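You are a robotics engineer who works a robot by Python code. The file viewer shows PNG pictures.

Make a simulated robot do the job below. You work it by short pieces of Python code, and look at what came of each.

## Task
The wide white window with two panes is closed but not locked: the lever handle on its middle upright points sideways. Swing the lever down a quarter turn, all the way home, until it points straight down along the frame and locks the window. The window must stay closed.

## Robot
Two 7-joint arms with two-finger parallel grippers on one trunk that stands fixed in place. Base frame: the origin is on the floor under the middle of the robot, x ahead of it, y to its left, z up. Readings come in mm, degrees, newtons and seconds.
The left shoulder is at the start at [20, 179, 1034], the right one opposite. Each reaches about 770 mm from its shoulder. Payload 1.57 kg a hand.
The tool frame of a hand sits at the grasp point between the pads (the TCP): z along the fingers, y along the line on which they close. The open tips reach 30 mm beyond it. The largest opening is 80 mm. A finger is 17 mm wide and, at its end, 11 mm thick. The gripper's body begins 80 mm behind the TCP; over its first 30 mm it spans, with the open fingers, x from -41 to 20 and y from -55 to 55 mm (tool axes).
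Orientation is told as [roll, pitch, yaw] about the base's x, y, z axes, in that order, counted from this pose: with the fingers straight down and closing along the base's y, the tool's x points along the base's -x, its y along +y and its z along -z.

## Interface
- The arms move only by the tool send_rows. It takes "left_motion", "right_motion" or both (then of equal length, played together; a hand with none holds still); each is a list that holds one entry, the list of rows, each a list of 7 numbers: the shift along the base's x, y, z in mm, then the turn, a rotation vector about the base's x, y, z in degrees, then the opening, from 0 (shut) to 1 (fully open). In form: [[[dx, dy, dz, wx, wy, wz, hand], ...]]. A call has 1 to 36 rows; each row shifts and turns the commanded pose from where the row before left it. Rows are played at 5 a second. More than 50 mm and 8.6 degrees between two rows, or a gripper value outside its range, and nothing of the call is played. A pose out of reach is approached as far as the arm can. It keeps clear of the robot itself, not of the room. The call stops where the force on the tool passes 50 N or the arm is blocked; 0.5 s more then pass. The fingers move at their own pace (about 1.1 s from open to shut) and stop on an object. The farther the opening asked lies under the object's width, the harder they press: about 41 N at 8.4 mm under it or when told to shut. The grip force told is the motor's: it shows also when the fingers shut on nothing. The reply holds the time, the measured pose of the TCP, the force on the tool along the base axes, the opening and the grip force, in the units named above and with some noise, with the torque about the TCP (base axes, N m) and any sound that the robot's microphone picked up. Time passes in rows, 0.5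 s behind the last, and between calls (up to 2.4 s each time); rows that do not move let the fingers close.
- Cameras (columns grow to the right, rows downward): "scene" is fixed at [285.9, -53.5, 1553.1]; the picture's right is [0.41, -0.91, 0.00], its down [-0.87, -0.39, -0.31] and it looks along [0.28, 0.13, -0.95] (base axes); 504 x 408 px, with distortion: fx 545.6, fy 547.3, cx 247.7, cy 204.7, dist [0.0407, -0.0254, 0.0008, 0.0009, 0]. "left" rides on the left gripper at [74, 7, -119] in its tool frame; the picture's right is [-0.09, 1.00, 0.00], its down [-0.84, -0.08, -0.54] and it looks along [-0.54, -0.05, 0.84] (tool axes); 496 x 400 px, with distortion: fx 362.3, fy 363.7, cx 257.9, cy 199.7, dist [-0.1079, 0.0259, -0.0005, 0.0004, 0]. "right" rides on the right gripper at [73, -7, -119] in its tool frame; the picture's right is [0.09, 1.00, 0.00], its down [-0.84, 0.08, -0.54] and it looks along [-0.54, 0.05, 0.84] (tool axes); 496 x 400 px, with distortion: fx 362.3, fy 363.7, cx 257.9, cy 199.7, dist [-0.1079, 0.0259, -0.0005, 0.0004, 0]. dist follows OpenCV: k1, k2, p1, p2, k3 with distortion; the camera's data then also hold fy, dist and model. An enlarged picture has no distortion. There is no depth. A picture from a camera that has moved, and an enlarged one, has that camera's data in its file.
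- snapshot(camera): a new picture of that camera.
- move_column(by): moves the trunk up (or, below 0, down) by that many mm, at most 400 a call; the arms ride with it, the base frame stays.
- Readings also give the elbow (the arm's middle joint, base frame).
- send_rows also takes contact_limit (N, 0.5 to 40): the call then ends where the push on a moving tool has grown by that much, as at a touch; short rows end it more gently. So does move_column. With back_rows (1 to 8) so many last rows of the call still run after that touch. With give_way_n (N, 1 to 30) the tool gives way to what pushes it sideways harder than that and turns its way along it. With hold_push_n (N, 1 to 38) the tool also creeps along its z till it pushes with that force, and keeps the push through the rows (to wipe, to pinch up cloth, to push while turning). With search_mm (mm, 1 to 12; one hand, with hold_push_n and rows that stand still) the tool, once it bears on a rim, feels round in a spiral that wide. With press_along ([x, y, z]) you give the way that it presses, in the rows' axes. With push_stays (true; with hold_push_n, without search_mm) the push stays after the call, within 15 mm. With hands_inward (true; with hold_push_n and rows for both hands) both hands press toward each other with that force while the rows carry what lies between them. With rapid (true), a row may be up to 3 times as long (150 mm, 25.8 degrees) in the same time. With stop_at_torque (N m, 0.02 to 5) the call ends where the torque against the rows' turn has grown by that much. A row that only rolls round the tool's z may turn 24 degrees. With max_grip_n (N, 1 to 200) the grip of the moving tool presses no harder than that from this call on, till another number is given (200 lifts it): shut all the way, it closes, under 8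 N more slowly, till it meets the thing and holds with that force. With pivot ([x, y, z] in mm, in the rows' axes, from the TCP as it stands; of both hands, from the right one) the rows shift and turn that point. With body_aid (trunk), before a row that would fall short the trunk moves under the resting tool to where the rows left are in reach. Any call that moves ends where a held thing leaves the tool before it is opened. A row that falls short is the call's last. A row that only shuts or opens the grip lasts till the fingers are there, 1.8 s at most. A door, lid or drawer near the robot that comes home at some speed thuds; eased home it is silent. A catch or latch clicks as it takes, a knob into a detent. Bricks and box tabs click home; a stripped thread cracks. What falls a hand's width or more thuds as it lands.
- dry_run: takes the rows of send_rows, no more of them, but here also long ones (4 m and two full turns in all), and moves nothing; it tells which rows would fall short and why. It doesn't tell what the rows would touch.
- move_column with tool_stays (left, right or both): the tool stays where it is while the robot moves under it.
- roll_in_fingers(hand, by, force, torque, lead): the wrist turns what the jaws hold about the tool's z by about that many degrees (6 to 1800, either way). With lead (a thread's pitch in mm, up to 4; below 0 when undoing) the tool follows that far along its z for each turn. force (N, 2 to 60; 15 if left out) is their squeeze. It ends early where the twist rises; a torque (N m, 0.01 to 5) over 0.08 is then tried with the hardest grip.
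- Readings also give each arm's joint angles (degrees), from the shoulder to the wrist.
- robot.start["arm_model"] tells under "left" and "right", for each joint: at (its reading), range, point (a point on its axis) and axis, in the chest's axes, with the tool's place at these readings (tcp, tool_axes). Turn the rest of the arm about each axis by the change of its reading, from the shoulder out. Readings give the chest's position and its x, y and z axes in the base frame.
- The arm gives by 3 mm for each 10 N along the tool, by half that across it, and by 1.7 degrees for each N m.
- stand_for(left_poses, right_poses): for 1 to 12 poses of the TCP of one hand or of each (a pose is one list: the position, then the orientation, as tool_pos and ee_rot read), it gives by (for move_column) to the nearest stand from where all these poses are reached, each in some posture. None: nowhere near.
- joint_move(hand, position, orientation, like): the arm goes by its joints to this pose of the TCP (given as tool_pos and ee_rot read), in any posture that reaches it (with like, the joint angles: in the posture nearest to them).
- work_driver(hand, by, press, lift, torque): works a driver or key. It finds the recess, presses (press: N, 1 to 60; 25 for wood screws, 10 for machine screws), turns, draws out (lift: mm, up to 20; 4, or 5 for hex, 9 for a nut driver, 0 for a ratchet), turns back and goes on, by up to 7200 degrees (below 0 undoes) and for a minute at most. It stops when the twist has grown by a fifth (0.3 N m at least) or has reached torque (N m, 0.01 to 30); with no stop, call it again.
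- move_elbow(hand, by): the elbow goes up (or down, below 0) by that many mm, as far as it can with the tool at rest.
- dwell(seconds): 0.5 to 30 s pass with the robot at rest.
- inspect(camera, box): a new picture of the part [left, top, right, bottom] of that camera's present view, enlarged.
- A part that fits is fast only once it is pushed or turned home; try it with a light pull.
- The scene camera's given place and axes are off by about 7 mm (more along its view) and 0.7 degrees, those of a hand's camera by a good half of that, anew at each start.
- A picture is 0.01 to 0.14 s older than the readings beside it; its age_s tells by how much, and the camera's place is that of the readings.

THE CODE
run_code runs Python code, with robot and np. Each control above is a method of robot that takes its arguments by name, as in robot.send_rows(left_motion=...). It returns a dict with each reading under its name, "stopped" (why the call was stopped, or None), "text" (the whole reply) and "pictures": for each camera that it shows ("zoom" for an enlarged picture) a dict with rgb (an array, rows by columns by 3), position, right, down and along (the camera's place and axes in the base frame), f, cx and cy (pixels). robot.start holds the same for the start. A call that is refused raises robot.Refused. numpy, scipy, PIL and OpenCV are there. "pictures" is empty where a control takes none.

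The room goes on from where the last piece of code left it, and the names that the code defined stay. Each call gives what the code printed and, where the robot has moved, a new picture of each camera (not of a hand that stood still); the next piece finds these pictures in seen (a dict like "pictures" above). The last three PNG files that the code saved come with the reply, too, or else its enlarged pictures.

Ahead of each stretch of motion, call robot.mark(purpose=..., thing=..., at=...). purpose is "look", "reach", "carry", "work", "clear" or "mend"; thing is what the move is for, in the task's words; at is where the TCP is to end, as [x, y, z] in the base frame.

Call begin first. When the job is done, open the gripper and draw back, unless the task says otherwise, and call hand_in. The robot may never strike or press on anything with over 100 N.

Request:
begin()

```text
The code runs in /workdir/runs/start0.
clock: 0.0
left_tool_pos: [450.4, 188.1, 1065.9]
left_ee_rot: [0.1, 0.0, 0.0]
left_contact_force: [0.3, -0.4, -1.5]
left_wrist_torque: [0.01, -0.04, 0.0]
left_width: 79.8
left_finger_force: 0.0
left_joint angles: [117.8, 34.0, -86.9, 69.0, 106.1, -115.2, 39.4]
left_elbow: [247.2, 318.5, 1155.7]
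right_tool_pos: [436.5, -153.5, 1021.2]
right_ee_rot: [0.0, 0.0, -0.2]
right_contact_force: [-0.8, 0.0, 0.3]
right_wrist_torque: [0.01, -0.07, 0.0]
right_width: 79.9
right_finger_force: 0.1
right_joint angles: [106.3, 34.8, -75.5, 81.5, -79.2, 115.2, -129.1]
right_elbow: [263.6, -322.9, 1111.5]
trunk travel left (down, up): [-87.0, 483.0]
chest position: [-0.4, -0.6, 1033.0]
chest axes: [[1.0, -0.0002, 0.0], [0.0002, 1.0, 0.0], [0.0, 0.0, 1.0]]
at 0 s; pictures: scene, right, left
```

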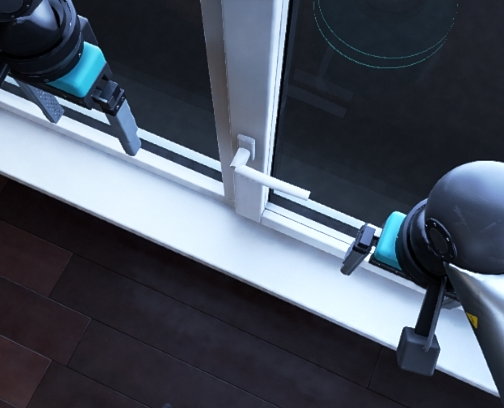

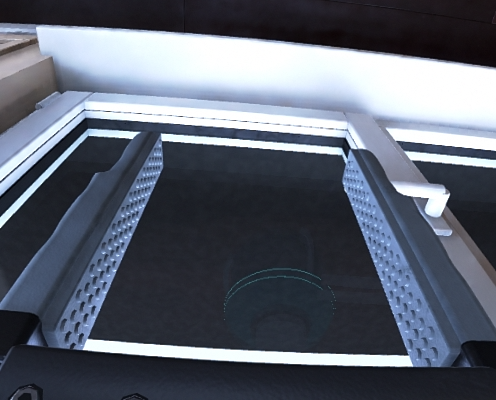

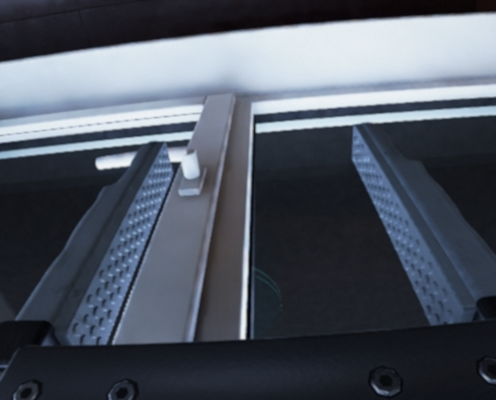

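```python
import json
from PIL import Image
for k,v in robot.start.items():
    if k not in('pictures','text'): print(k,v)
for k,p in robot.start['pictures'].items():
    print(k,{a:b for a,b in p.items() if a!='rgb'})
Z={}
for c,b in [('scene',[215,120,325,220]),('right',[380,160,480,250]),('left',[85,125,225,215])]:
    r=robot.inspect(camera=c,box=b)
    Z[c]=r['pictures']['zoom']
    print(c,Z[c]['rgb'].shape,{a:b for a,b in Z[c].items() if a!='rgb'})
```

```text
stopped None
clock 0.0
left_tool_pos [450.4, 188.1, 1065.9]
left_ee_rot [0.1, 0.0, 0.0]
left_contact_force [0.3, -0.4, -1.5]
left_wrist_torque [0.01, -0.04, 0.0]
left_width 79.8
left_finger_force 0.0
left_joint angles [117.8, 34.0, -86.9, 69.0, 106.1, -115.2, 39.4]
left_elbow [247.2, 318.5, 1155.7]
right_tool_pos [436.5, -153.5, 1021.2]
right_ee_rot [0.0, 0.0, -0.2]
right_contact_force [-0.8, 0.0, 0.3]
right_wrist_torque [0.01, -0.07, 0.0]
right_width 79.9
right_finger_force 0.1
right_joint angles [106.3, 34.8, -75.5, 81.5, -79.2, 115.2, -129.1]
right_elbow [263.6, -322.9, 1111.5]
trunk travel left (down, up) [-87.0, 483.0]
chest position [-0.4, -0.6, 1033.0]
chest axes [[1.0, -0.0002, 0.0], [0.0002, 1.0, 0.0], [0.0, 0.0, 1.0]]
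arm_model {'left': {'at': [117.78, 33.99, -86.9, 69.04, 106.08, -115.17, 39.36], 'range': [[-66.0, 170.0], [-23.0, 147.0], [-147.0, 147.0], [2.0, 144.0], [-164.0, 164.0], [-115.0, 115.0], [-172.0, 172.0]], 'point': [[20.0, 113.2, 0.0], [20.0, 179.2, 0.0], [84.1, 228.1, 33.8], [246.9, 318.6, 121.3], [321.8, 292.4, 165.0], [449.7, 187.7, 242.8], [449.7, 187.6, 187.8]], 'axis': [[0.0, -1.0, 0.0], [-0.4661, 0.0, 0.8847], [-0.7336, -0.559, -0.3865], [0.4921, -0.0448, -0.8694], [-0.7001, 0.5732, -0.4259], [-0.6335, -0.7738, 0.0], [-0.0006, 0.0004, 1.0]], 'slides': [False, False, False, False, False, False, False], 'tcp': [449.8, 187.6, 32.8], 'tool_axes': [[-1.0, -0.0008, -0.0006], [-0.0008, 1.0, -0.0004], [0.0006, -0.0004, -1.0]]}, 'right': {'at': [106.32, 34.81, -75.52, 81.52, -79.18, 115.16, -129.1], 'range': [[-66.0, 170.0], [-23.0, 147.0], [-147.0, 147.0], [2.0, 144.0], [-164.0, 164.0], [-115.0, 115.0], [-172.0, 172.0]], 'point': [[20.0, -113.2, 0.0], [20.0, -179.2, 0.0], [88.8, -229.1, 20.2], [262.5, -323.0, 78.4], [331.8, -281.9, 119.7], [436.2, -153.5, 197.4], [436.2, -153.6, 142.4]], 'axis': [[0.0, -1.0, 0.0], [0.281, 0.0, -0.9597], [0.7879, -0.5709, 0.2307], [-0.4091, -0.2052, 0.8891], [0.5714, 0.7021, 0.425], [-0.7756, 0.6312, 0.0], [-0.0002, -0.0002, -1.0]], 'slides': [False, False, False, False, False, False, False], 'tcp': [436.2, -153.6, -12.6], 'tool_axes': [[-1.0, 0.0007, 0.0002], [0.0007, 1.0, -0.0002], [-0.0002, -0.0002, -1.0]]}}
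scene {'position': array([ 285.9,  -53.5, 1553.1]), 'right': array([ 0.4066, -0.9136,  0.    ]), 'down': array([-0.8687, -0.3866, -0.3097]), 'along': array([ 0.2829,  0.1259, -0.9508]), 'f': 545.6, 'cx': 247.7, 'cy': 204.7, 'fy': 547.3, 'dist': array([ 0.0407, -0.0254,  0.0008,  0.0009,  0.    ]), 'model': 'radial', 'age_s': 0.104}
right {'position': array([ 364.7, -159.5, 1139.8]), 'right': array([-9.210e-02,  9.957e-01, -3.000e-04]), 'down': array([0.8364, 0.0776, 0.5426]), 'along': array([ 0.5403,  0.0497, -0.84  ]), 'f': 362.3, 'cx': 257.9, 'cy': 199.7, 'fy': 363.7, 'dist': array([-0.1079,  0.0259, -0.0005,  0.0004,  0.    ]), 'model': 'radial', 'age_s': 0.126}
left {'position': array([ 376.5,  194.2, 1186.2]), 'right': array([ 0.0916,  0.9958, -0.    ]), 'down': array([ 0.837 , -0.0769,  0.5419]), 'along': array([ 0.5396, -0.0496, -0.8405]), 'f': 362.3, 'cx': 257.9, 'cy': 199.7, 'fy': 363.7, 'dist': array([-0.1079,  0.0259, -0.0005,  0.0004,  0.    ]), 'model': 'radial', 'age_s': 0.11}
scene (408, 504, 3) {'position': array([ 285.9,  -53.5, 1553.1]), 'right': array([ 0.4066, -0.9136,  0.    ]), 'down': array([-0.8687, -0.3866, -0.3097]), 'along': array([ 0.2829,  0.1259, -0.9508]), 'f': 2235.9, 'cx': 160.7, 'cy': 345.7, 'age_s': 0.104}
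right (394, 496, 3) {'position': array([ 364.7, -159.5, 1139.8]), 'right': array([-9.210e-02,  9.957e-01, -3.000e-04]), 'down': array([0.8364, 0.0776, 0.5426]), 'along': array([ 0.5403,  0.0497, -0.84  ]), 'f': 1527.9, 'cx': -500.9, 'cy': 173.3, 'age_s': 0.126}
left (394, 496, 3) {'position': array([ 376.5,  194.2, 1186.2]), 'right': array([ 0.0916,  0.9958, -0.    ]), 'down': array([ 0.837 , -0.0769,  0.5419]), 'along': array([ 0.5396, -0.0496, -0.8405]), 'f': 1238.3, 'cx': 608.6, 'cy': 301.1, 'age_s': 0.11}
at 0 s; pictures: 002_zoom.png, 003_zoom.png, 004_zoom.png
```

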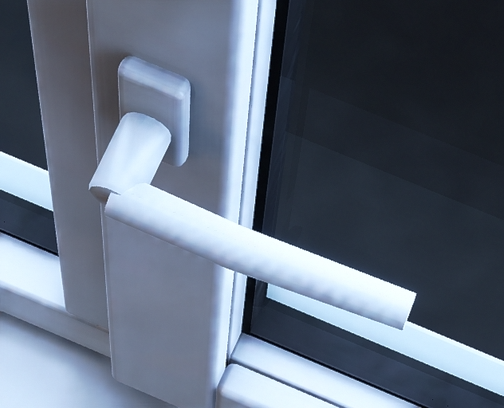

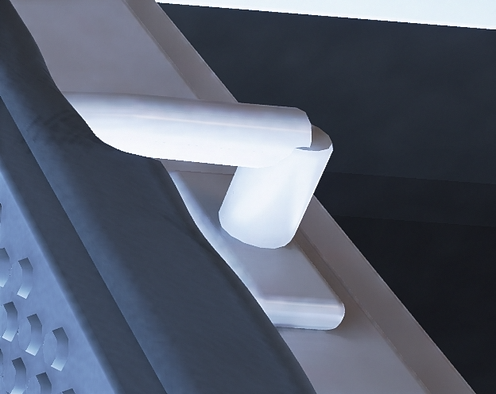

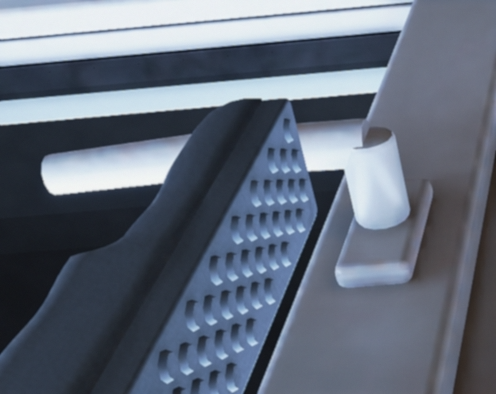

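```python
import cv2
def ray(p,u,v):
    if 'dist' in p:
        K=np.array([[p['f'],0,p['cx']],[0,p.get('fy',p['f']),p['cy']],[0,0,1.]])
        x,y=cv2.undistortPoints(np.array([[[u,v]]],float),K,np.array(p['dist']))[0,0]
    else: x=(u-p['cx'])/p['f'];y=(v-p['cy'])/p['f']
    d=x*np.array(p['right'])+y*np.array(p['down'])+np.array(p['along'])
    return np.array(p['position'],float),d/np.linalg.norm(d)
def tri(rs):
    A=sum(np.eye(3)-np.outer(d,d) for o,d in rs);b=sum((np.eye(3)-np.outer(d,d))@o for o,d in rs)
    X=np.linalg.solve(A,b)
    return X.round(1),[round(float(np.linalg.norm(np.cross(X-o,d))),1) for o,d in rs]
def proj(p,X):
    v=np.array(X,float)-p['position'];c=np.array([v@p['right'],v@p['down'],v@p['along']])
    if 'dist' in p:
        K=np.array([[p['f'],0,p['cx']],[0,p.get('fy',p['f']),p['cy']],[0,0,1.]])
        return cv2.projectPoints(c[None],np.zeros(3),np.zeros(3),K,np.array(p['dist']))[0][0,0]
    return np.array([p['cx']+p['f']*c[0]/c[2],p['cy']+p['f']*c[1]/c[2]])
print('neck end',tri([ray(Z['scene'],112,189),ray(Z['right'],297,143),ray(Z['left'],371,143)]))
print('neck base',tri([ray(Z['scene'],146,132),ray(Z['right'],256,222),ray(Z['left'],382,211)]))
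print('tip',tri([ray(Z['scene'],410,311),ray(Z['left'],47,175)]))
print('plate top left',tri([ray(Z['scene'],122,65),ray(Z['right'],343,308),ray(Z['left'],412,266)]))
print('plate top right',tri([ray(Z['scene'],186,93),ray(Z['left'],336,268)]))
S=robot.start['pictures']
for c in S: Image.fromarray(S[c]['rgb']).resize((S[c]['rgb'].shape[1]*2,S[c]['rgb'].shape[0]*2),Image.LANCZOS).save(c+'_big.png')
```

```text
neck end (array([569. ,  89.4, 769.3]), [3.0, 3.2, 2.4])
neck base (array([596.7,  87.7, 769.1]), [3.0, 3.2, 1.4])
tip (array([564.1, -29.1, 780.9]), [0.7, 0.7])
plate top left (array([604.6, 101.9, 799.4]), [1.9, 2.2, 1.5])
plate top right (array([599. ,  75.9, 806.2]), [1.4, 1.4])
at 0 s; pictures: scene_big.png, right_big.png, left_big.png
```

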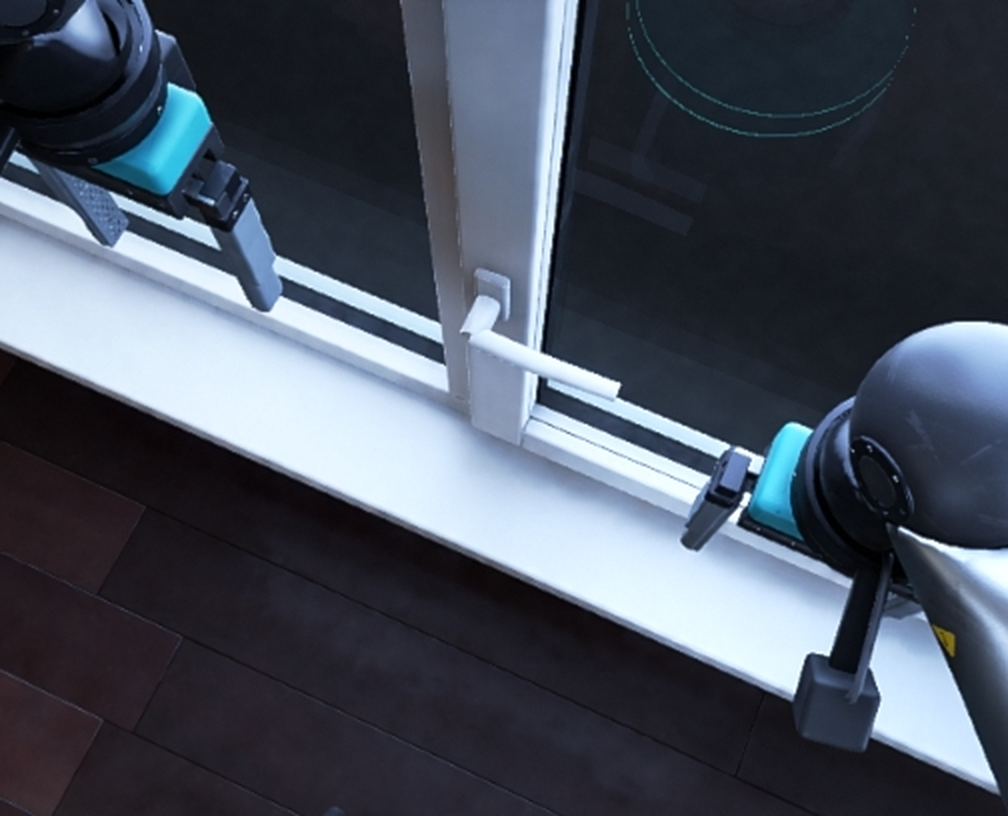

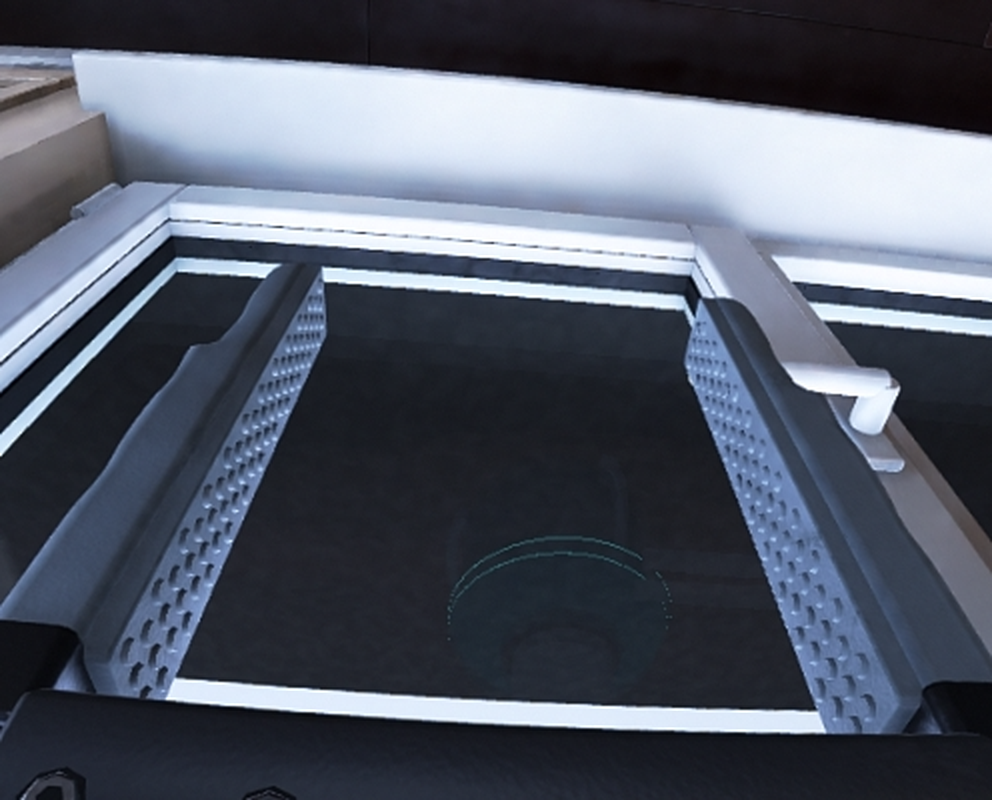

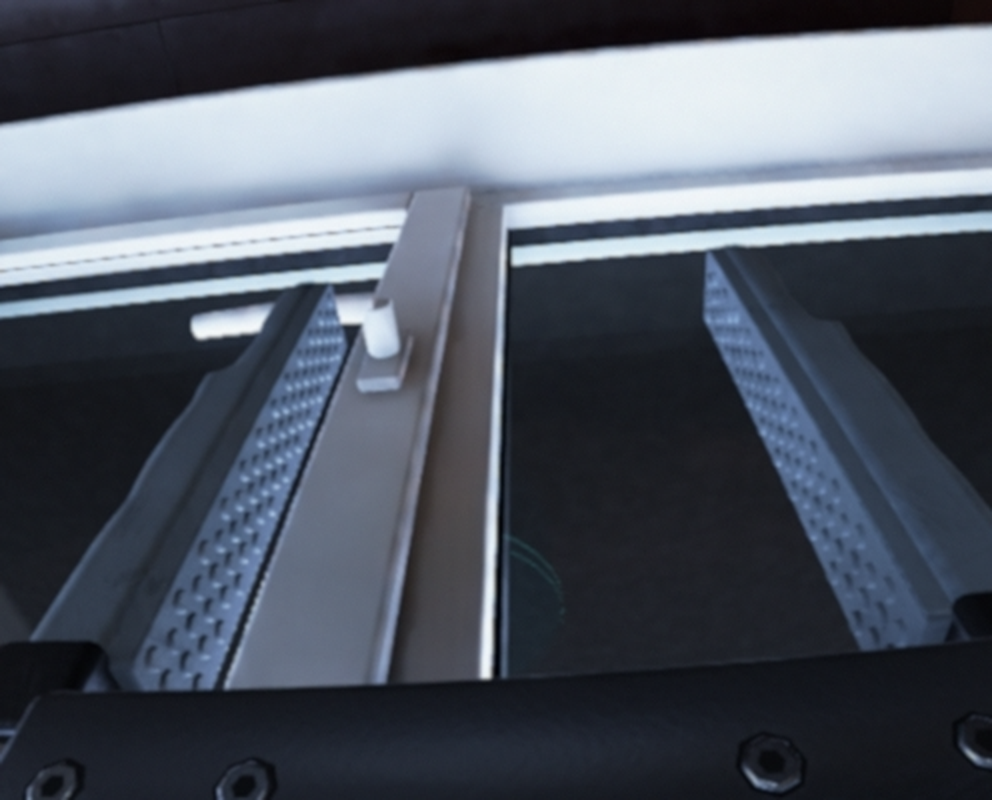

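```python
def onz(p,u,v,z):
    o,d=ray(p,u,v);return (o+d*(z-o[2])/d[2]).round(1)
def onx(p,u,v,x):
    o,d=ray(p,u,v);return (o+d*(x-o[0])/d[0]).round(1)
print('stile bottom left',tri([ray(S['scene'],471/2,427/2),ray(S['right'],745/2,230/2),ray(S['left'],467/2,188/2)]))
print('stile bottom right',tri([ray(S['scene'],521/2,447/2),ray(S['right'],692/2,225/2),ray(S['left'],414/2,192/2)]))
for z in (440,470,500):
    print(z)
    for c,pts in [('scene',[(0,349),(500,579),(1000,807)]),('right',[(75,53),(500,75),(990,135)]),('left',[(0,124),(500,59),(990,25)])]:
        P=[onz(S[c],u/2,v/2,z) for u,v in pts];d=P[-1]-P[0]
        print(c,P,np.degrees(np.arctan(d[0]/d[1])))
for c,pts in [('right',[(186,186),(690,225)]),('scene',[(526,447),(690,519)])]:
    P=[onz(S[c],u/2,v/2,490) for u,v in pts];d=P[-1]-P[0]
    print(c,P,np.degrees(np.arctan(d[0]/d[1])))
r=robot.inspect(camera='scene',box=[180,130,340,260])
```

```text
stile bottom left (array([608.6, 117.8, 377.5]), [3.2, 2.4, 0.8])
stile bottom right (array([608.7,  57.3, 378.1]), [1.9, 2.6, 0.8])
440
scene [array([461.3, 613.4, 440. ]), array([453.3,  15.9, 440. ]), array([ 450.5, -504.1,  440. ])] 0.5537137847345189
right [array([ 475.2, -558.2,  440. ]), array([ 468.7, -164.6,  440. ]), array([467.7, 314.3, 440. ])] -0.4925017337633348
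left [array([ 468.5, -353.4,  440. ]), array([469.3, 170.4, 440. ]), array([469.3, 647.4, 440. ])] 0.045799973868522546
470
scene [array([456.6, 595.4, 470. ]), array([448.8,  14. , 470. ]), array([ 446.1, -491.9,  470. ])] 0.5532851877950962
right [array([ 470.5, -541.1,  470. ]), array([ 464.2, -164.4,  470. ]), array([463.3, 294. , 470. ])] -0.4939760403293389
left [array([ 464.8, -331.4,  470. ]), array([465.5, 171.4, 470. ]), array([465.6, 629.1, 470. ])] 0.047721616877860674
500
scene [array([451.9, 577.4, 500. ]), array([444.3,  12.1, 500. ]), array([ 441.6, -479.8,  500. ])] 0.5581988816763827
right [array([ 465.7, -524. ,  500. ]), array([ 459.7, -164.1,  500. ]), array([458.9, 273.7, 500. ])] -0.4884064984016157
left [array([ 461.1, -309.4,  500. ]), array([461.8, 172.3, 500. ]), array([461.9, 610.9, 500. ])] 0.04980616327825184
right [array([ 578.5, -445.4,  490. ]), array([575.3,  23.1, 490. ])] -0.3913418213287648
scene [array([578.3,  42.7, 490. ]), array([ 576.6, -135. ,  490. ])] 0.5481139777836251
at 0 s; pictures: 005_zoom.png
```

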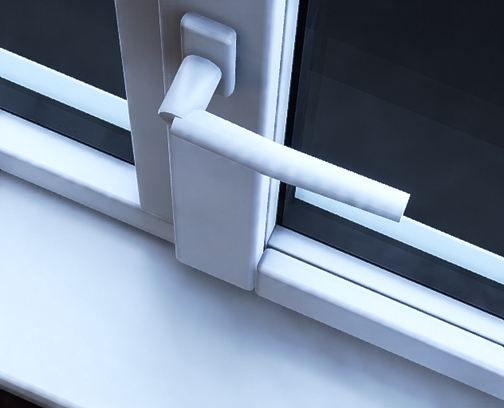

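```python
from scipy.spatial.transform import Rotation as R, Slerp
R0=np.diag([-1.,1,-1])
def rot(e): return R.from_euler('xyz',e,degrees=True).as_matrix()@R0
def eul(M): return R.from_matrix(M@R0.T).as_euler('xyz',degrees=True)
def rv(A,B): return R.from_matrix(B@A.T).as_rotvec(degrees=True)
def Rx(a): return R.from_euler('x',a,degrees=True).as_matrix()
st=robot.start
piv=np.array([560,88,772.]);rad=70
for h in('left','right'):
  for s in (1,-1):
    x=np.array([0,s,0.]);z=np.array([1,0,0.]);G=np.c_[x,np.cross(z,x),z]
    p0=np.array(st[h+'_tool_pos']);M0=rot(st[h+'_ee_rot'])
    g=piv+[0,-rad,0];pre=g-[90,0,0]
    rows=[[*(pre-p0),*rv(M0,G),.7],[90,0,0,0,0,0,.7]]
    pp=g
    for a in range(15,91,15):
        q=piv+Rx(a)@(g-piv);rows.append([*(q-pp),15,0,0,.7]);pp=q
    rows.append([-100,0,0,0,0,0,.7])
    r=robot.dry_run(**{h+'_motion':[[list(map(float,w)) for w in rows]]})
    print(h,s,r['text']);print({k:v for k,v in r.items() if k not in('text','pictures')})
```

```text
left 1 every row is in reach
{'stopped': None, 'every row is in reach': ''}
left -1 every row is in reach
{'stopped': None, 'every row is in reach': ''}
right 1 right hand would fall short: row 1, 2, 3, 4, 5, 6, 7, 8, 9 (row 1: joint 5 at its end (1 is at the shoulder); short by 109.0 mm and 43.0 degrees; another posture of the arm reaches the last pose; with body_aid the robot looks for a place from which the rows are in reach)
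{'stopped': None, 'right hand would fall short': 'row 1, 2, 3, 4, 5, 6, 7, 8, 9 (row 1: joint 5 at its end (1 is at the shoulder); short by 109.0 mm and 43.0 degrees; another posture of the arm reaches the last pose; with body_aid the robot looks for a place from which the rows are in reach)'}
right -1 right hand would fall short: row 1, 2, 3, 4, 5, 6, 7, 8, 9 (row 1: joint 3, 5 at its end (1 is at the shoulder); short by 15.0 mm and 7.0 degrees; another posture of the arm reaches the last pose; with body_aid the robot looks for a place from which the rows are in reach)
{'stopped': None, 'right hand would fall short': 'row 1, 2, 3, 4, 5, 6, 7, 8, 9 (row 1: joint 3, 5 at its end (1 is at the shoulder); short by 15.0 mm and 7.0 degrees; another posture of the arm reaches the last pose; with body_aid the robot looks for a place from which the rows are in reach)'}
at 0 s; pictures: scene
```

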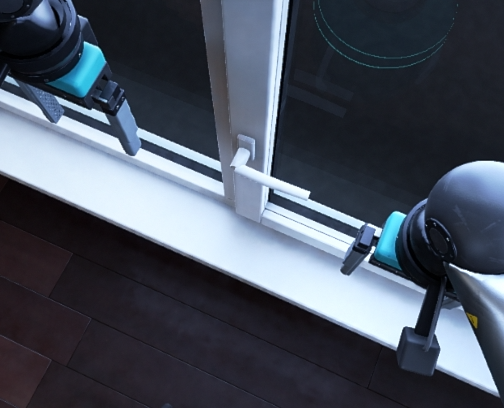

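```python
am=st['arm_model']['left'];ch=np.array(st['chest position'])
def fk(q):
    T=np.eye(4);pts=[]
    for i in range(7):
        a=np.array(am['axis'][i]);a=a/np.linalg.norm(a);p=np.array(am['point'][i])
        pts.append((T@np.r_[p,1])[:3]+ch)
        M=R.from_rotvec(a*np.radians(q[i]-am['at'][i])).as_matrix()
        A=np.eye(4);A[:3,:3]=M;A[:3,3]=p-M@p;T=T@A
    return (T@np.r_[am['tcp'],1])[:3]+ch,T[:3,:3]@np.array(am['tool_axes']).T,pts
from scipy.optimize import least_squares
lo,hi=np.array(am['range']).T
def ik(p,M,q0):
    f=lambda q:np.r_[fk(q)[0]-p,3*rv(fk(q)[1],M),.05*(q-q0)]
    return least_squares(f,np.clip(q0,lo+.1,hi-.1),bounds=(lo,hi)).x
p0=np.array(st['left_tool_pos']);M0=rot(st['left_ee_rot'])
for s in(1,-1):
    x=np.array([0,s,0.]);z=np.array([1,0,0.]);G=np.c_[x,np.cross(z,x),z]
    q=np.array(am['at']);g=piv+[0,-rad,0];pre=g-[80,0,0];w=rv(M0,G)
    print('s',s)
    for t in np.linspace(0,1,13)[1:]:
        q=ik(p0+(pre-p0)*t,R.from_rotvec(w*t,degrees=True).as_matrix()@M0,q)
        if round(t*12)%3==0:print(q.round(),fk(q)[2][3].round(),fk(q)[2][5].round())
    for a in range(0,91,15):
        q=ik(piv+Rx(a)@(g-piv),Rx(a)@G,q)
        if a%45==0:print(a,q.round(),fk(q)[2][3].round(),fk(q)[2][5].round())
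```

```text
s 1
[ 114.   35.  -92.   99.   87. -102.   43.] [ 253.  323. 1135.] [ 388.   94. 1184.]
[ 109.   28. -105.  117.   58.  -97.   51.] [ 277.  293. 1112.] [ 325.   33. 1059.]
[ 100.   15. -126.  119.   25. -101.   57.] [ 305.  231. 1068.] [281.   9. 915.]
[  87.    0. -147.  102.   -2. -104.   57.] [309. 164. 996.] [270.  18. 772.]
0 [  87.    0. -147.   85.   -1.  -87.   57.] [309. 163. 996.] [350.  18. 772.]
45 [  78.    2. -147.   77.   -8.  -85.   13.] [300. 174. 951.] [350.  38. 723.]
90 [  75.    9. -147.   76.  -16.  -84.  -29.] [294. 210. 937.] [350.  88. 702.]
s -1
[108.  51. -84. 102.  98. -84.  71.] [ 215.  386. 1099.] [ 388.  197. 1184.]
[ 91.  58. -86. 126.  59. -59. 113.] [ 198.  410. 1039.] [ 325.  173. 1059.]
[ 61.  47. -85. 129.  -4. -67. 157.] [212. 373. 929.] [281. 112. 916.]
[ 18.  17. -58. 102. -61. -59. 172.] [121. 243. 766.] [270.  18. 772.]
0 [ 23.   8. -46.  85. -62. -45. 172.] [150. 200. 772.] [350.  18. 772.]
45 [ 26.  13. -55.  77. -68. -47. 145.] [160. 222. 780.] [350.  38. 723.]
90 [ 28.  21. -61.  76. -67. -49. 110.] [164. 262. 792.] [350.  88. 702.]
at 0 s; pictures: none, as the robot has not moved
```

```python
G=np.c_[[0,1,0],[0,0,1],[1,0,0]].astype(float)
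def prof(n,k=3):
    w=np.ones(n)
    for i in range(k): w[i]=w[-1-i]=(i+1)/(k+1)
    return w/w.sum()
def send(rows,**kw):
    r=robot.send_rows(left_motion=[[list(map(float,w)) for w in rows]],**kw);print(r['text']);return r
pre=np.array([490,18,773.])
w=rv(M0,G);f=prof(19);c=np.cumsum(f)
rows=[[*((pre-p0)*a),*(w*a),1-.35*min(b,1)] for a,b in zip(f,c)]
d=robot.dry_run(left_motion=[[list(map(float,x)) for x in rows]]);print(d['text'])
if 'every row' in d['text']:
    robot.mark(purpose='reach',thing='lever handle of the window',at=pre.tolist())
    r=send(rows)
```

```text
every row is in reach
clock: 4.3
left_tool_pos: [488.5, 17.0, 773.8]
left_ee_rot: [89.9, -0.1, -90.3]
left_contact_force: [-0.3, 0.5, 0.2]
left_wrist_torque: [0.03, 0.01, 0.02]
left_width: 53.2
left_finger_force: 0.2
left_joint angles: [85.8, 3.3, -143.7, 101.0, -5.3, -102.2, 52.8]
left_elbow: [307.6, 179.2, 990.1]
right_tool_pos: [436.5, -153.6, 1021.2]
right_ee_rot: [0.0, 0.0, -0.2]
right_contact_force: [0.1, 0.5, -0.1]
right_wrist_torque: [0.0, 0.01, 0.01]
right_width: 79.9
right_finger_force: 0.0
right_joint angles: [106.2, 34.8, -75.3, 81.5, -79.3, 115.4, -129.1]
right_elbow: [262.4, -325.0, 1110.4]
left joints allow a turn about the tool's z of: [220.0, -190.0]
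trunk travel left (down, up): [-87.0, 483.0]
chest position: [-0.4, -0.6, 1032.7]
chest axes: [[1.0, 0.0, 0.0], [0.0, 1.0, 0.0], [0.0, 0.0, 1.0]]
at 4 s; pictures: scene, left
```

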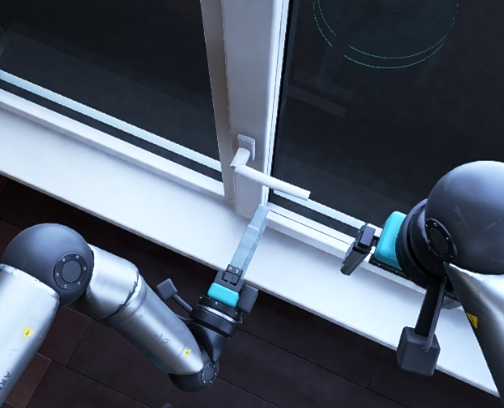

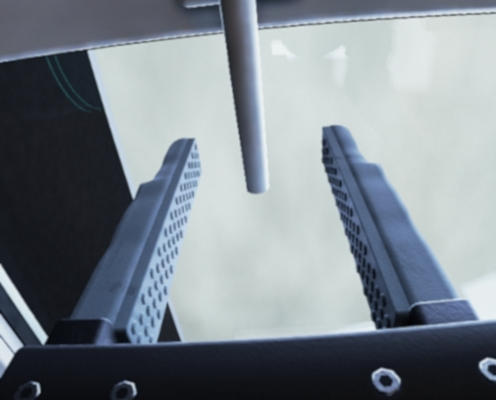

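```python
L=seen['left'];print({a:b for a,b in L.items() if a!='rgb'})
Z2=robot.inspect(camera='left',box=[130,0,380,200])['pictures']['zoom']
Z3=robot.inspect(camera='scene',box=[190,125,330,240])['pictures']['zoom']
for X in([564,-29,781],[564,-29,772],[564,88,770],[564,60,770],[564,18,772]):print(X,proj(Z2,X).round(1),proj(Z3,X).round(1))
print(tri([ray(Z['scene'],410,311),ray(Z['left'],47,175),ray(L,258,189)]))
print('fingertips',proj(Z2,[518.5,25.5,773.8+26.6]),proj(Z2,[518.5,25.5,773.8-26.6]),proj(Z3,[518.5,17,773.8+26.6+8]))
```

```text
{'position': array([371. ,  91.7, 781.1]), 'right': array([ 0.0013, -0.0895,  0.996 ]), 'down': array([-0.5448, -0.8353, -0.0744]), 'along': array([ 0.8386, -0.5424, -0.0498]), 'f': 362.3, 'cx': 257.9, 'cy': 199.7, 'fy': 363.7, 'dist': array([-0.1079,  0.0259, -0.0005,  0.0004,  0.    ]), 'model': 'radial', 'age_s': 0.133}
[564, -29, 781] [287.  380.4] [424.4 254.3]
[564, -29, 772] [260.  382.4] [422.1 261.2]
[564, 88, 770] [210.3 -28.6] [170.7 158.5]
[564, 60, 770] [223.6  96.4] [230.  183.1]
[564, 18, 772] [246.5 248. ] [320.  218.8]
(array([568.1, -30.2, 771.5]), [1.5, 3.7, 2.5])
fingertips [363.46298712 278.93629469] [136.52732633 297.63400666] [283.14386369 286.07604075]
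at 4 s; pictures: 014_zoom.png, 015_zoom.png
```

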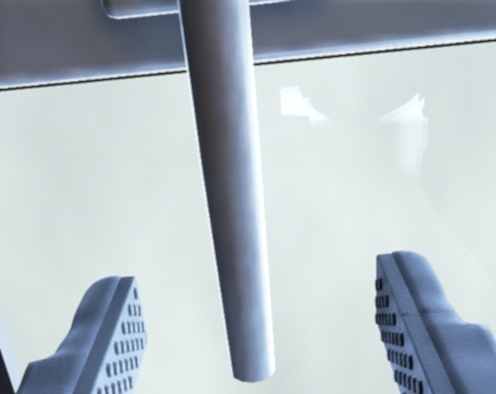

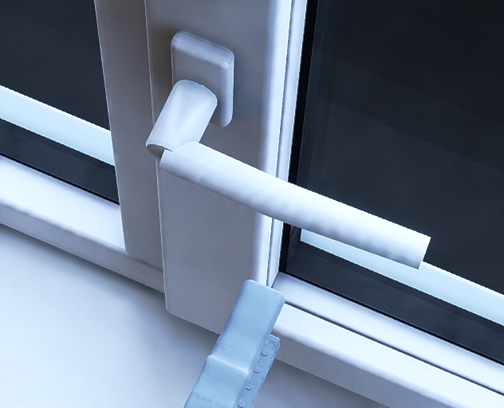

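```python
obs={'neck_end':[('s',Z['scene'],112,189),('r',Z['right'],297,143),('l',Z['left'],371,143)],
'neck_base':[('s',Z['scene'],146,132),('r',Z['right'],256,222),('l',Z['left'],382,211)],
'tip':[('s',Z['scene'],410,311),('l',Z['left'],47,175),('l',Z2,254,372)],
'ptl':[('s',Z['scene'],122,65),('r',Z['right'],343,308),('l',Z['left'],412,266)],
'ptr':[('s',Z['scene'],186,93),('l',Z['left'],336,268)],
'sbl':[('s',S['scene'],471/2,427/2),('r',S['right'],745/2,230/2),('l',S['left'],467/2,188/2)],
'sbr':[('s',S['scene'],521/2,447/2),('r',S['right'],692/2,225/2),('l',S['left'],414/2,192/2)]}
names=list(obs);ci={'s':0,'l':1,'r':2}
def cray(c,p,u,v,E):
    o,d=ray(p,u,v);B=np.c_[p['right'],p['down'],p['along']];e=E[ci[c]]
    return o+B@e[:3],R.from_rotvec(B@e[3:],degrees=True).apply(d)
def res(x):
    E=x[:18].reshape(3,6);P=x[18:].reshape(-1,3);out=[]
    for n,X in zip(names,P):
        for ob in obs[n]:
            o,d=cray(*ob,E);out+=list(np.cross(X-o,d)/(2.5 if n[0]=='s' else 1.2))
    o,d=cray('s',Z3,265,287,E);out+=list(np.cross(np.array([518.5,17,773.8+26.6+9])-o,d)/1.5)
    o,d=cray('l',Z2,256,265,E);out.append((o[2]+d[2]*(518.5-o[0])/d[0]-773.8)/.7)
    out+=[(P[0,1]-P[1,1])/1,(P[0,2]-P[1,2])/1,(P[0,2]-P[2,2])/2]
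    out+=list(E[0]/[4,4,6,.4,.4,.4])+list(E[1]/[2.3,2.3,3,.25,.25,.25])+list(E[2]/[2.3,2.3,3,.25,.25,.25])
    return np.array(out)
x0=np.r_[np.zeros(18),np.concatenate([tri([ray(*o[1:]) for o in obs[n]])[0] for n in names])]
so=least_squares(res,x0);E=so.x[:18].reshape(3,6);print(E.round(2),so.cost)
for n,X in zip(names,so.x[18:].reshape(-1,3)):print(n,X.round(1))
for uv,xx in[((140,15),599),((130,74),608),((330,56),608)]:
    o,d=cray('l',Z2,*uv,E);print(o+d*(xx-o[0])/d[0])
for uv in[(185,160),(240,180),(300,205),(360,228),(424,251)]:
    o,d=cray('s',Z3,*uv,E);print(o+d*(769-o[2])/d[2])
```

```text
[[ 4.2   1.98 -1.09  0.21  0.16 -0.04]
 [-1.55  3.19  2.89 -0.04  0.1  -0.05]
 [-0.68 -0.11  0.11 -0.03 -0.17 -0.06]] 7.61164022849977
neck_end [572.5  86.4 767.7]
neck_base [600.4  85.6 767.4]
tip [573.3 -35.  768.6]
ptl [608.3  99.5 797.6]
ptr [607.1  72.2 798.1]
sbl [614.4 115.4 370.2]
sbr [614.7  54.5 370.4]
[599.          74.123956   744.59031093]
[608.          57.7129858  737.16299287]
[608.          57.31533684 800.19810878]
[570.0378766   76.81020156 769.        ]
[571.24248011  51.28225343 769.        ]
[571.20209217  23.0542987  769.        ]
[572.00392559  -4.5873757  769.        ]
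[573.49586458 -33.57878595 769.        ]
at 4 s; pictures: none, as the robot has not moved
```

```python
cur=np.array(r['left_tool_pos']);g=np.array([565,-2,768.3])
rows=[[*((g-cur)*a),0,0,0,.65] for a in prof(6,2)]
test=[list(x) for x in rows];pv=np.array([565,86,768.]);pp=g
for a in range(15,106,15):
    a=min(a,95);q=pv+Rx(a)@(g-pv);test.append([*(q-pp),15 if a<=90 else 5,0,0,.3]);pp=q
test.append([-90,0,0,0,0,0,.7])
d=robot.dry_run(left_motion=[[list(map(float,x)) for x in test]]);print(d['text'])
if 'every row' in d['text']:
    robot.mark(purpose='reach',thing='lever handle of the window',at=g.tolist())
    r=send(rows+[[0,0,0,0,0,0,0]],max_grip_n=25)
```

```text
every row is in reach
clock: 7.7
left_tool_pos: [565.2, -2.0, 768.7]
left_ee_rot: [89.7, -0.1, -90.0]
left_contact_force: [-0.6, -0.1, 0.0]
left_wrist_torque: [0.0, 0.03, 0.0]
left_width: 16.8
left_finger_force: 22.5
left_joint angles: [75.0, 8.0, -125.9, 80.6, -16.7, -83.3, 39.4]
left_elbow: [297.2, 199.2, 946.6]
right_tool_pos: [436.6, -153.4, 1021.2]
right_ee_rot: [0.0, 0.0, -0.1]
right_contact_force: [-0.3, -0.1, -0.3]
right_wrist_torque: [0.02, -0.01, 0.0]
right_width: 79.9
right_finger_force: 0.0
right_joint angles: [106.1, 34.8, -75.3, 81.6, -79.3, 115.3, -129.1]
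right_elbow: [262.8, -324.2, 1111.1]
left joints allow a turn about the tool's z of: [220.0, -180.0]
trunk travel left (down, up): [-87.0, 483.0]
chest position: [-0.4, -0.6, 1033.2]
chest axes: [[1.0, 0.0, 0.0], [0.0, 1.0, 0.0], [0.0, 0.0, 1.0]]
at 8 s; pictures: scene, left
```

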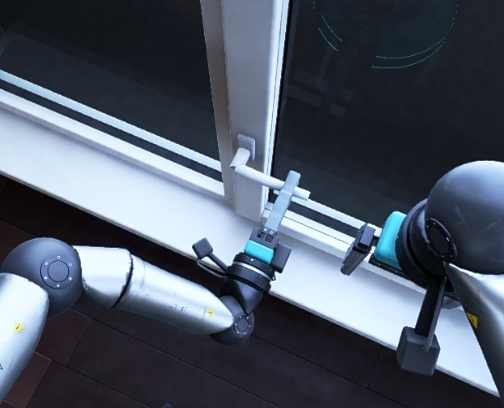

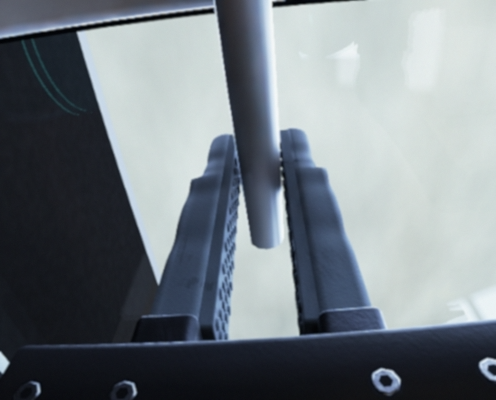

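```python
Lg=seen['left']
robot.mark(purpose='work',thing='lever handle of the window',at=[565,86,680])
rows=[[0,0,0,82*a,0,0,0] for a in prof(22,2)]
r=send(rows,pivot=[0,88,-0.3],contact_limit=35)
print(rv(G,rot(r['left_ee_rot'])))
```

```text
clock: 13.2
left_tool_pos: [564.2, 56.2, 686.7]
left_ee_rot: [93.9, 80.1, -88.1]
left_contact_force: [1.3, -24.6, 8.9]
left_wrist_torque: [-0.65, -0.14, -0.06]
left_width: 20.0
left_finger_force: 25.3
left_joint angles: [61.2, 13.8, -122.9, 67.2, -34.3, -74.7, -32.4]
left_elbow: [261.7, 228.4, 883.4]
right_tool_pos: [435.2, -154.8, 1021.5]
right_ee_rot: [0.1, 0.0, -0.1]
right_contact_force: [0.4, 0.1, -0.3]
right_wrist_torque: [0.0, -0.01, 0.02]
right_width: 79.9
right_finger_force: 0.0
right_joint angles: [106.2, 34.8, -75.2, 81.5, -79.3, 115.3, -129.1]
right_elbow: [262.8, -324.2, 1111.1]
left joints allow a turn about the tool's z of: [150.0, -220.0]
trunk travel left (down, up): [-87.0, 483.0]
chest position: [-0.3, -1.1, 1033.6]
chest axes: [[1.0, 0.0, 0.0004], [0.0, 1.0, 0.0016], [-0.0004, -0.0016, 1.0]]
[80.10193276 -1.91489079 -1.14630738]
at 13 s; pictures: scene, left
```

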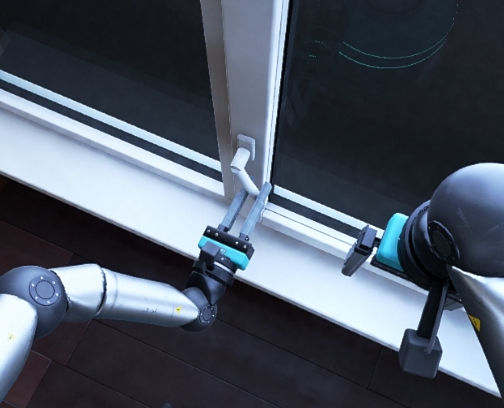

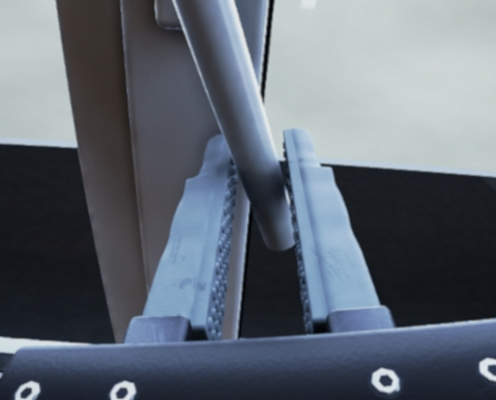

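```python
print(r['stopped'],[k for k in r])
M=rot(r['left_ee_rot']);print(M.round(3),rv(Rx(82)@G,M))
L=seen['left']
Z4=robot.inspect(camera='left',box=[100,0,400,260])['pictures']['zoom']
Z5=robot.inspect(camera='scene',box=[190,125,330,240])['pictures']['zoom']
P=[]
for uv in[(205,0),(236,100),(280,240)]:
    o,d=cray('l',L,*uv,E);P.append(o+d*(571-o[0])/d[0]);print(P[-1])
d=P[-1]-P[0];print(np.degrees(np.arctan2(-d[2],-d[1])))
print(fk(np.array(r['left_joint angles']))[0])
```

```text
None ['stopped', 'text', 'clock', 'left_tool_pos', 'left_ee_rot', 'left_contact_force', 'left_wrist_torque', 'left_width', 'left_finger_force', 'left_joint angles', 'left_elbow', 'right_tool_pos', 'right_ee_rot', 'right_contact_force', 'right_wrist_torque', 'right_width', 'right_finger_force', 'right_joint angles', 'right_elbow', "left joints allow a turn about the tool's z of", 'trunk travel left (down, up)', 'chest position', 'chest axes', 'pictures']
[[-0.006 -0.035  0.999]
 [ 0.172 -0.985 -0.034]
 [ 0.985  0.172  0.012]] [-1.88868079 -0.63807732 -1.95288366]
[571.          78.42561668 748.34062003]
[571.          67.14660346 717.32576912]
[571.          44.7422577  656.70512287]
69.81759116111306
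[565.28554866  55.89808981 686.51914848]
at 13 s; pictures: 021_zoom.png, 022_zoom.png
```

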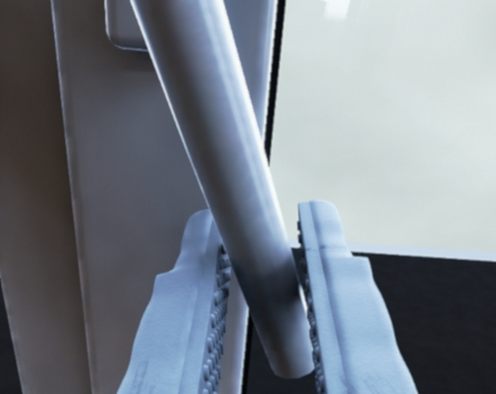

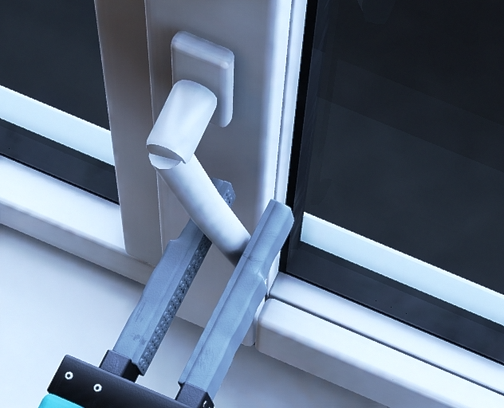

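```python
def state(r):
    p=np.array(r['left_tool_pos']);v=p[1:]-[86,768.4];a=np.arctan2(-v[1],-v[0]);F=np.array(r['left_contact_force'])[1:]
    print('angle',np.degrees(a).round(1),'r',np.linalg.norm(v).round(1),'Ft',(F@[np.sin(a),-np.cos(a)]).round(1),'Fr',(F@v/np.linalg.norm(v)).round(1),'hand',rv(G,rot(r['left_ee_rot'])).round(1))
robot.mark(purpose='work',thing='lever handle of the window',at=[565,86,681])
r=send([[0,22*a,-1.5*a,5*a,0,0,0] for a in prof(7,1)],contact_limit=15);state(r)
```

```text
clock: 15.2
left_tool_pos: [564.8, 74.4, 682.1]
left_ee_rot: [89.1, 85.7, -93.0]
left_contact_force: [1.7, -28.9, 1.2]
left_wrist_torque: [-0.36, 0.07, -0.26]
left_width: 17.1
left_finger_force: 22.1
left_joint angles: [60.0, 17.2, -121.3, 68.0, -37.3, -72.7, -37.3]
left_elbow: [263.2, 241.4, 876.7]
right_tool_pos: [435.5, -155.1, 1021.2]
right_ee_rot: [0.1, 0.0, -0.1]
right_contact_force: [-0.3, -0.4, 0.2]
right_wrist_torque: [0.03, -0.01, 0.01]
right_width: 79.9
right_finger_force: 0.1
right_joint angles: [106.1, 34.8, -75.3, 81.6, -79.4, 115.2, -129.0]
right_elbow: [262.8, -324.2, 1111.1]
left joints allow a turn about the tool's z of: [140.0, -230.0]
trunk travel left (down, up): [-87.0, 483.0]
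chest position: [-0.1, -1.4, 1035.2]
chest axes: [[1.0, 0.0, 0.0001], [0.0, 1.0, 0.002], [-0.0001, -0.002, 1.0]]
angle 82.3 r 87.1 Ft -28.8 Fr 2.7 hand [85.7 -1.5 -1.7]
at 15 s; pictures: scene, left
```

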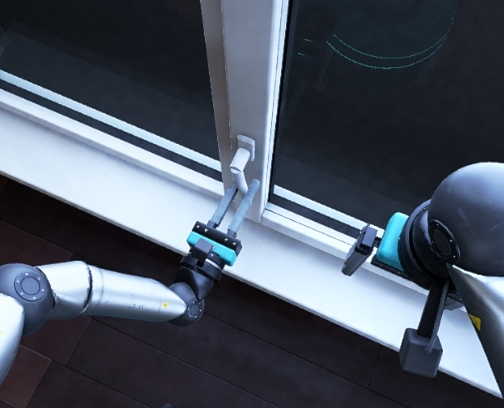

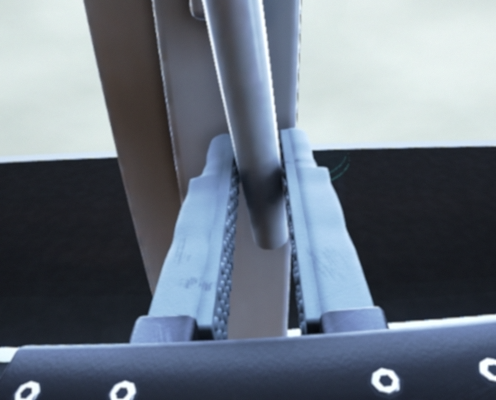

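```python
r=send([[0,18*a,-.7*a,4*a,0,0,0] for a in prof(7,1)],contact_limit=10);state(r)
```

```text
clock: 16.8
left_tool_pos: [563.2, 85.7, 679.7]
left_ee_rot: [-0.3, 89.7, 177.0]
left_contact_force: [3.9, -37.0, -1.1]
left_wrist_torque: [0.0, -0.07, -0.22]
left_width: 16.7
left_finger_force: 22.8
left_joint angles: [60.8, 19.0, -122.6, 69.4, -37.8, -72.3, -40.3]
left_elbow: [261.0, 249.6, 884.9]
right_tool_pos: [436.1, -155.8, 1021.7]
right_ee_rot: [0.1, 0.0, -0.2]
right_contact_force: [0.6, 1.0, 0.6]
right_wrist_torque: [-0.03, 0.02, 0.01]
right_width: 79.9
right_finger_force: 0.1
right_joint angles: [106.1, 34.8, -75.3, 81.6, -79.3, 115.3, -129.0]
right_elbow: [262.8, -324.2, 1111.1]
left joints allow a turn about the tool's z of: [140.0, -230.0]
trunk travel left (down, up): [-87.0, 483.0]
chest position: [0.7, -1.6, 1034.3]
chest axes: [[1.0, -0.0001, -0.0003], [0.0001, 1.0, 0.0026], [0.0003, -0.0026, 1.0]]
heard: thud
angle 89.8 r 88.7 Ft -37.0 Fr 1.2 hand [90.  -1.9 -2.4]
at 17 s; pictures: scene, left
```

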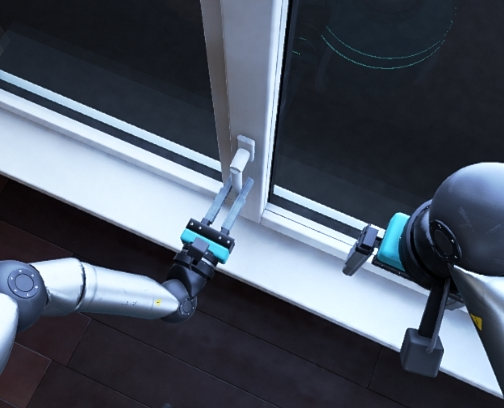

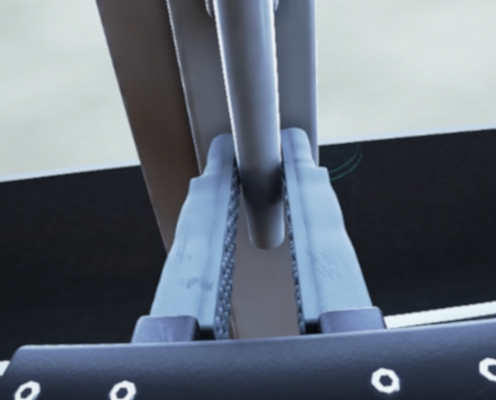

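```python
L=seen['left']
Z6=robot.inspect(camera='left',box=[100,0,400,260])['pictures']['zoom']
Z7=robot.inspect(camera='scene',box=[190,125,330,240])['pictures']['zoom']
def lx(p,uv,x):
    o,d=cray('l',p,*uv,E);return o+d*(x-o[0])/d[0]
for nm,x,uvs in[('lever',571,[(244.5,0),(266.5,238)]),('stile L',614,[(166,0),(193,170)]),('stile R',614,[(316,0),(318,150)])]:
    P=[lx(L,uv,x) for uv in uvs];d=P[-1]-P[0];print(nm,np.round(P,1),np.degrees(np.arctan2(-d[2],-d[1])))
Image.fromarray(L['rgb']).resize((992,800),Image.LANCZOS).save('l.png')
```

```text
lever [[571.   85.9 743. ]
 [571.   86.4 648.7]] 90.30406914499945
stile L [[614.  117.8 743.9]
 [614.  120.8 663.7]] 92.10556038480097
stile R [[614.   55.4 737.8]
 [614.   55.2 667.7]] 89.84723156776707
at 17 s; pictures: l.png
```

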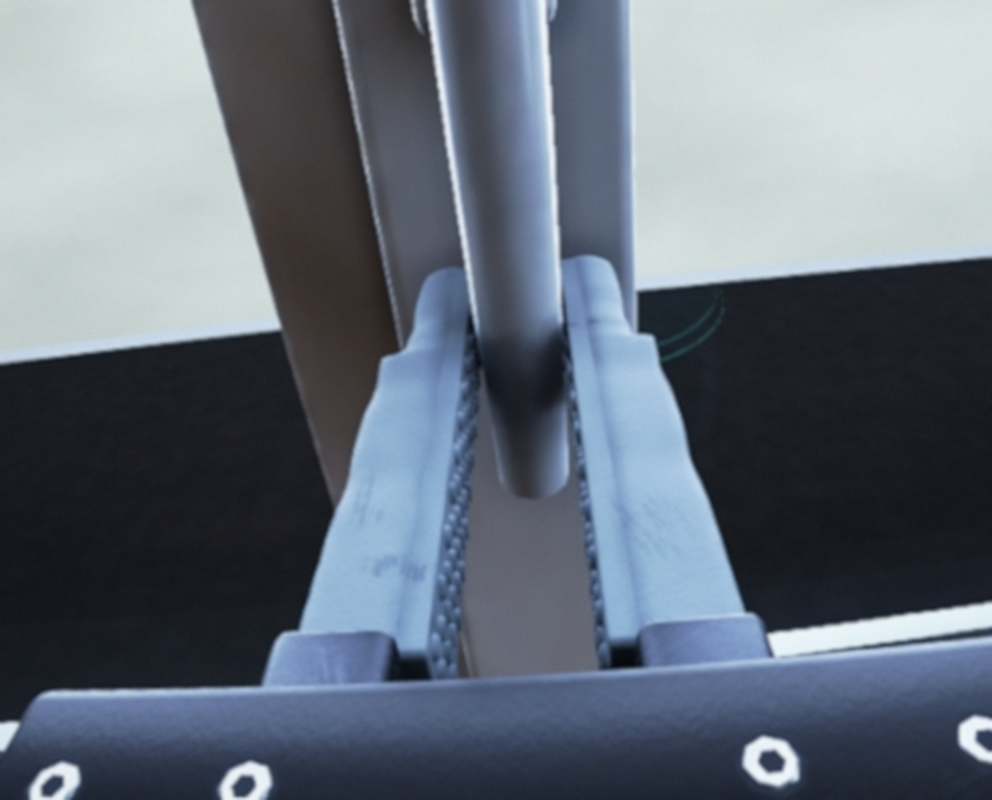

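```python
rows=[[0,-27*a,.5*a,-1*a,0,0,.8] for a in prof(5,1)]+[[-105*a,0,0,0,0,0,.8] for a in prof(7,2)]
d=robot.dry_run(left_motion=[[list(map(float,x)) for x in rows]]);print(d['text'])
if 'every row' in d['text']:
    robot.mark(purpose='clear',thing='lever handle of the window',at=[460,86,680])
    r=send(rows)
    Z8=robot.inspect(camera='scene',box=[190,125,330,240])['pictures']['zoom']
    Z9=robot.inspect(camera='left',box=[130,0,380,200])['pictures']['zoom']
```

```text
every row is in reach
clock: 19.6
left_tool_pos: [461.3, 85.6, 678.2]
left_ee_rot: [15.3, 89.8, -164.7]
left_contact_force: [0.2, -0.1, -0.3]
left_wrist_torque: [0.0, 0.01, -0.02]
left_width: 63.7
left_finger_force: 0.0
left_joint angles: [55.0, 25.6, -122.0, 91.0, -42.2, -90.7, -50.5]
left_elbow: [234.8, 284.7, 866.2]
right_tool_pos: [437.0, -153.1, 1021.6]
right_ee_rot: [0.0, 0.0, -0.1]
right_contact_force: [-0.6, -0.2, 0.0]
right_wrist_torque: [0.01, -0.02, -0.01]
right_width: 79.9
right_finger_force: 0.0
right_joint angles: [106.1, 34.8, -75.3, 81.6, -79.4, 115.3, -129.0]
right_elbow: [262.8, -324.2, 1111.1]
left joints allow a turn about the tool's z of: [130.0, -240.0]
trunk travel left (down, up): [-87.0, 483.0]
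chest position: [-0.3, 0.5, 1033.7]
chest axes: [[1.0, 0.0, -0.0001], [0.0, 1.0, 0.0001], [0.0001, -0.0001, 1.0]]
at 20 s; pictures: scene, left, 031_zoom.png, 032_zoom.png
```

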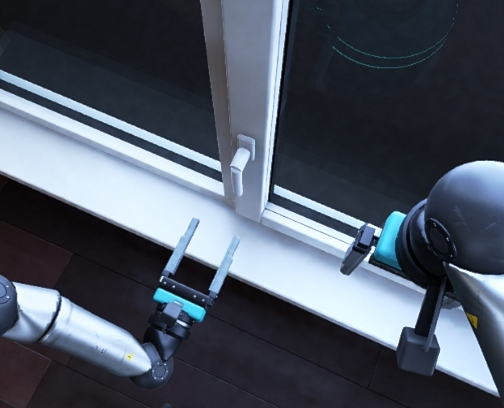

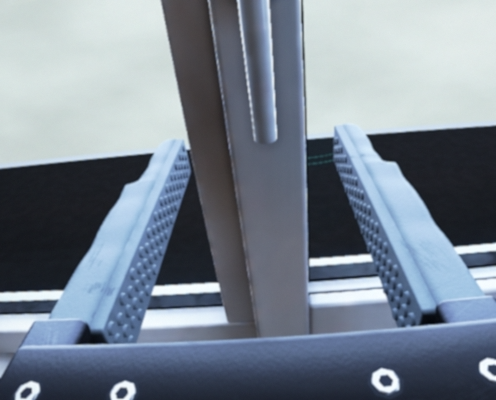

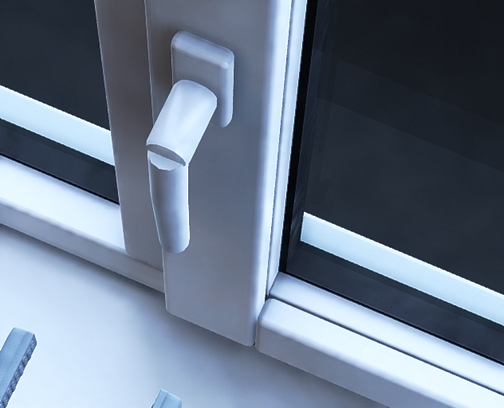

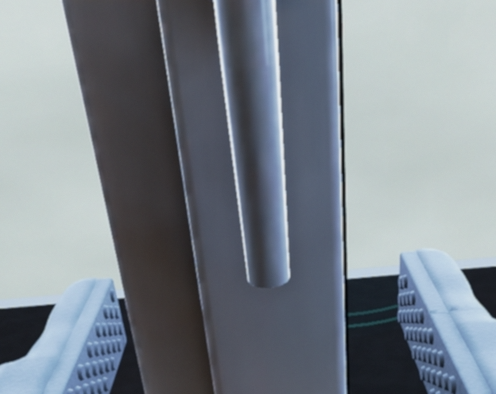

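```python
for nm,x,uvs in[('lever',571,[(245,0),(269,278)]),('stile L',614,[(156,0),(214,390)]),('stile R',614,[(338,0),(347,390)])]:
    P=[lx(Z9,uv,x) for uv in uvs];d=P[-1]-P[0];print(nm,np.round(P,1),np.degrees(np.arctan2(-d[2],-d[1])))
```

```text
lever [[571.   85.9 736. ]
 [571.   85.8 649.6]] 89.93343815870246
stile L [[614.  116.8 736.4]
 [614.  116.5 577. ]] 89.88327251567526
stile R [[614.   54.8 730.7]
 [614.   54.4 571.2]] 89.85918920526167
at 20 s; pictures: none, as the robot has not moved
```

Request:
hand_in()

```text
Handed in.
```

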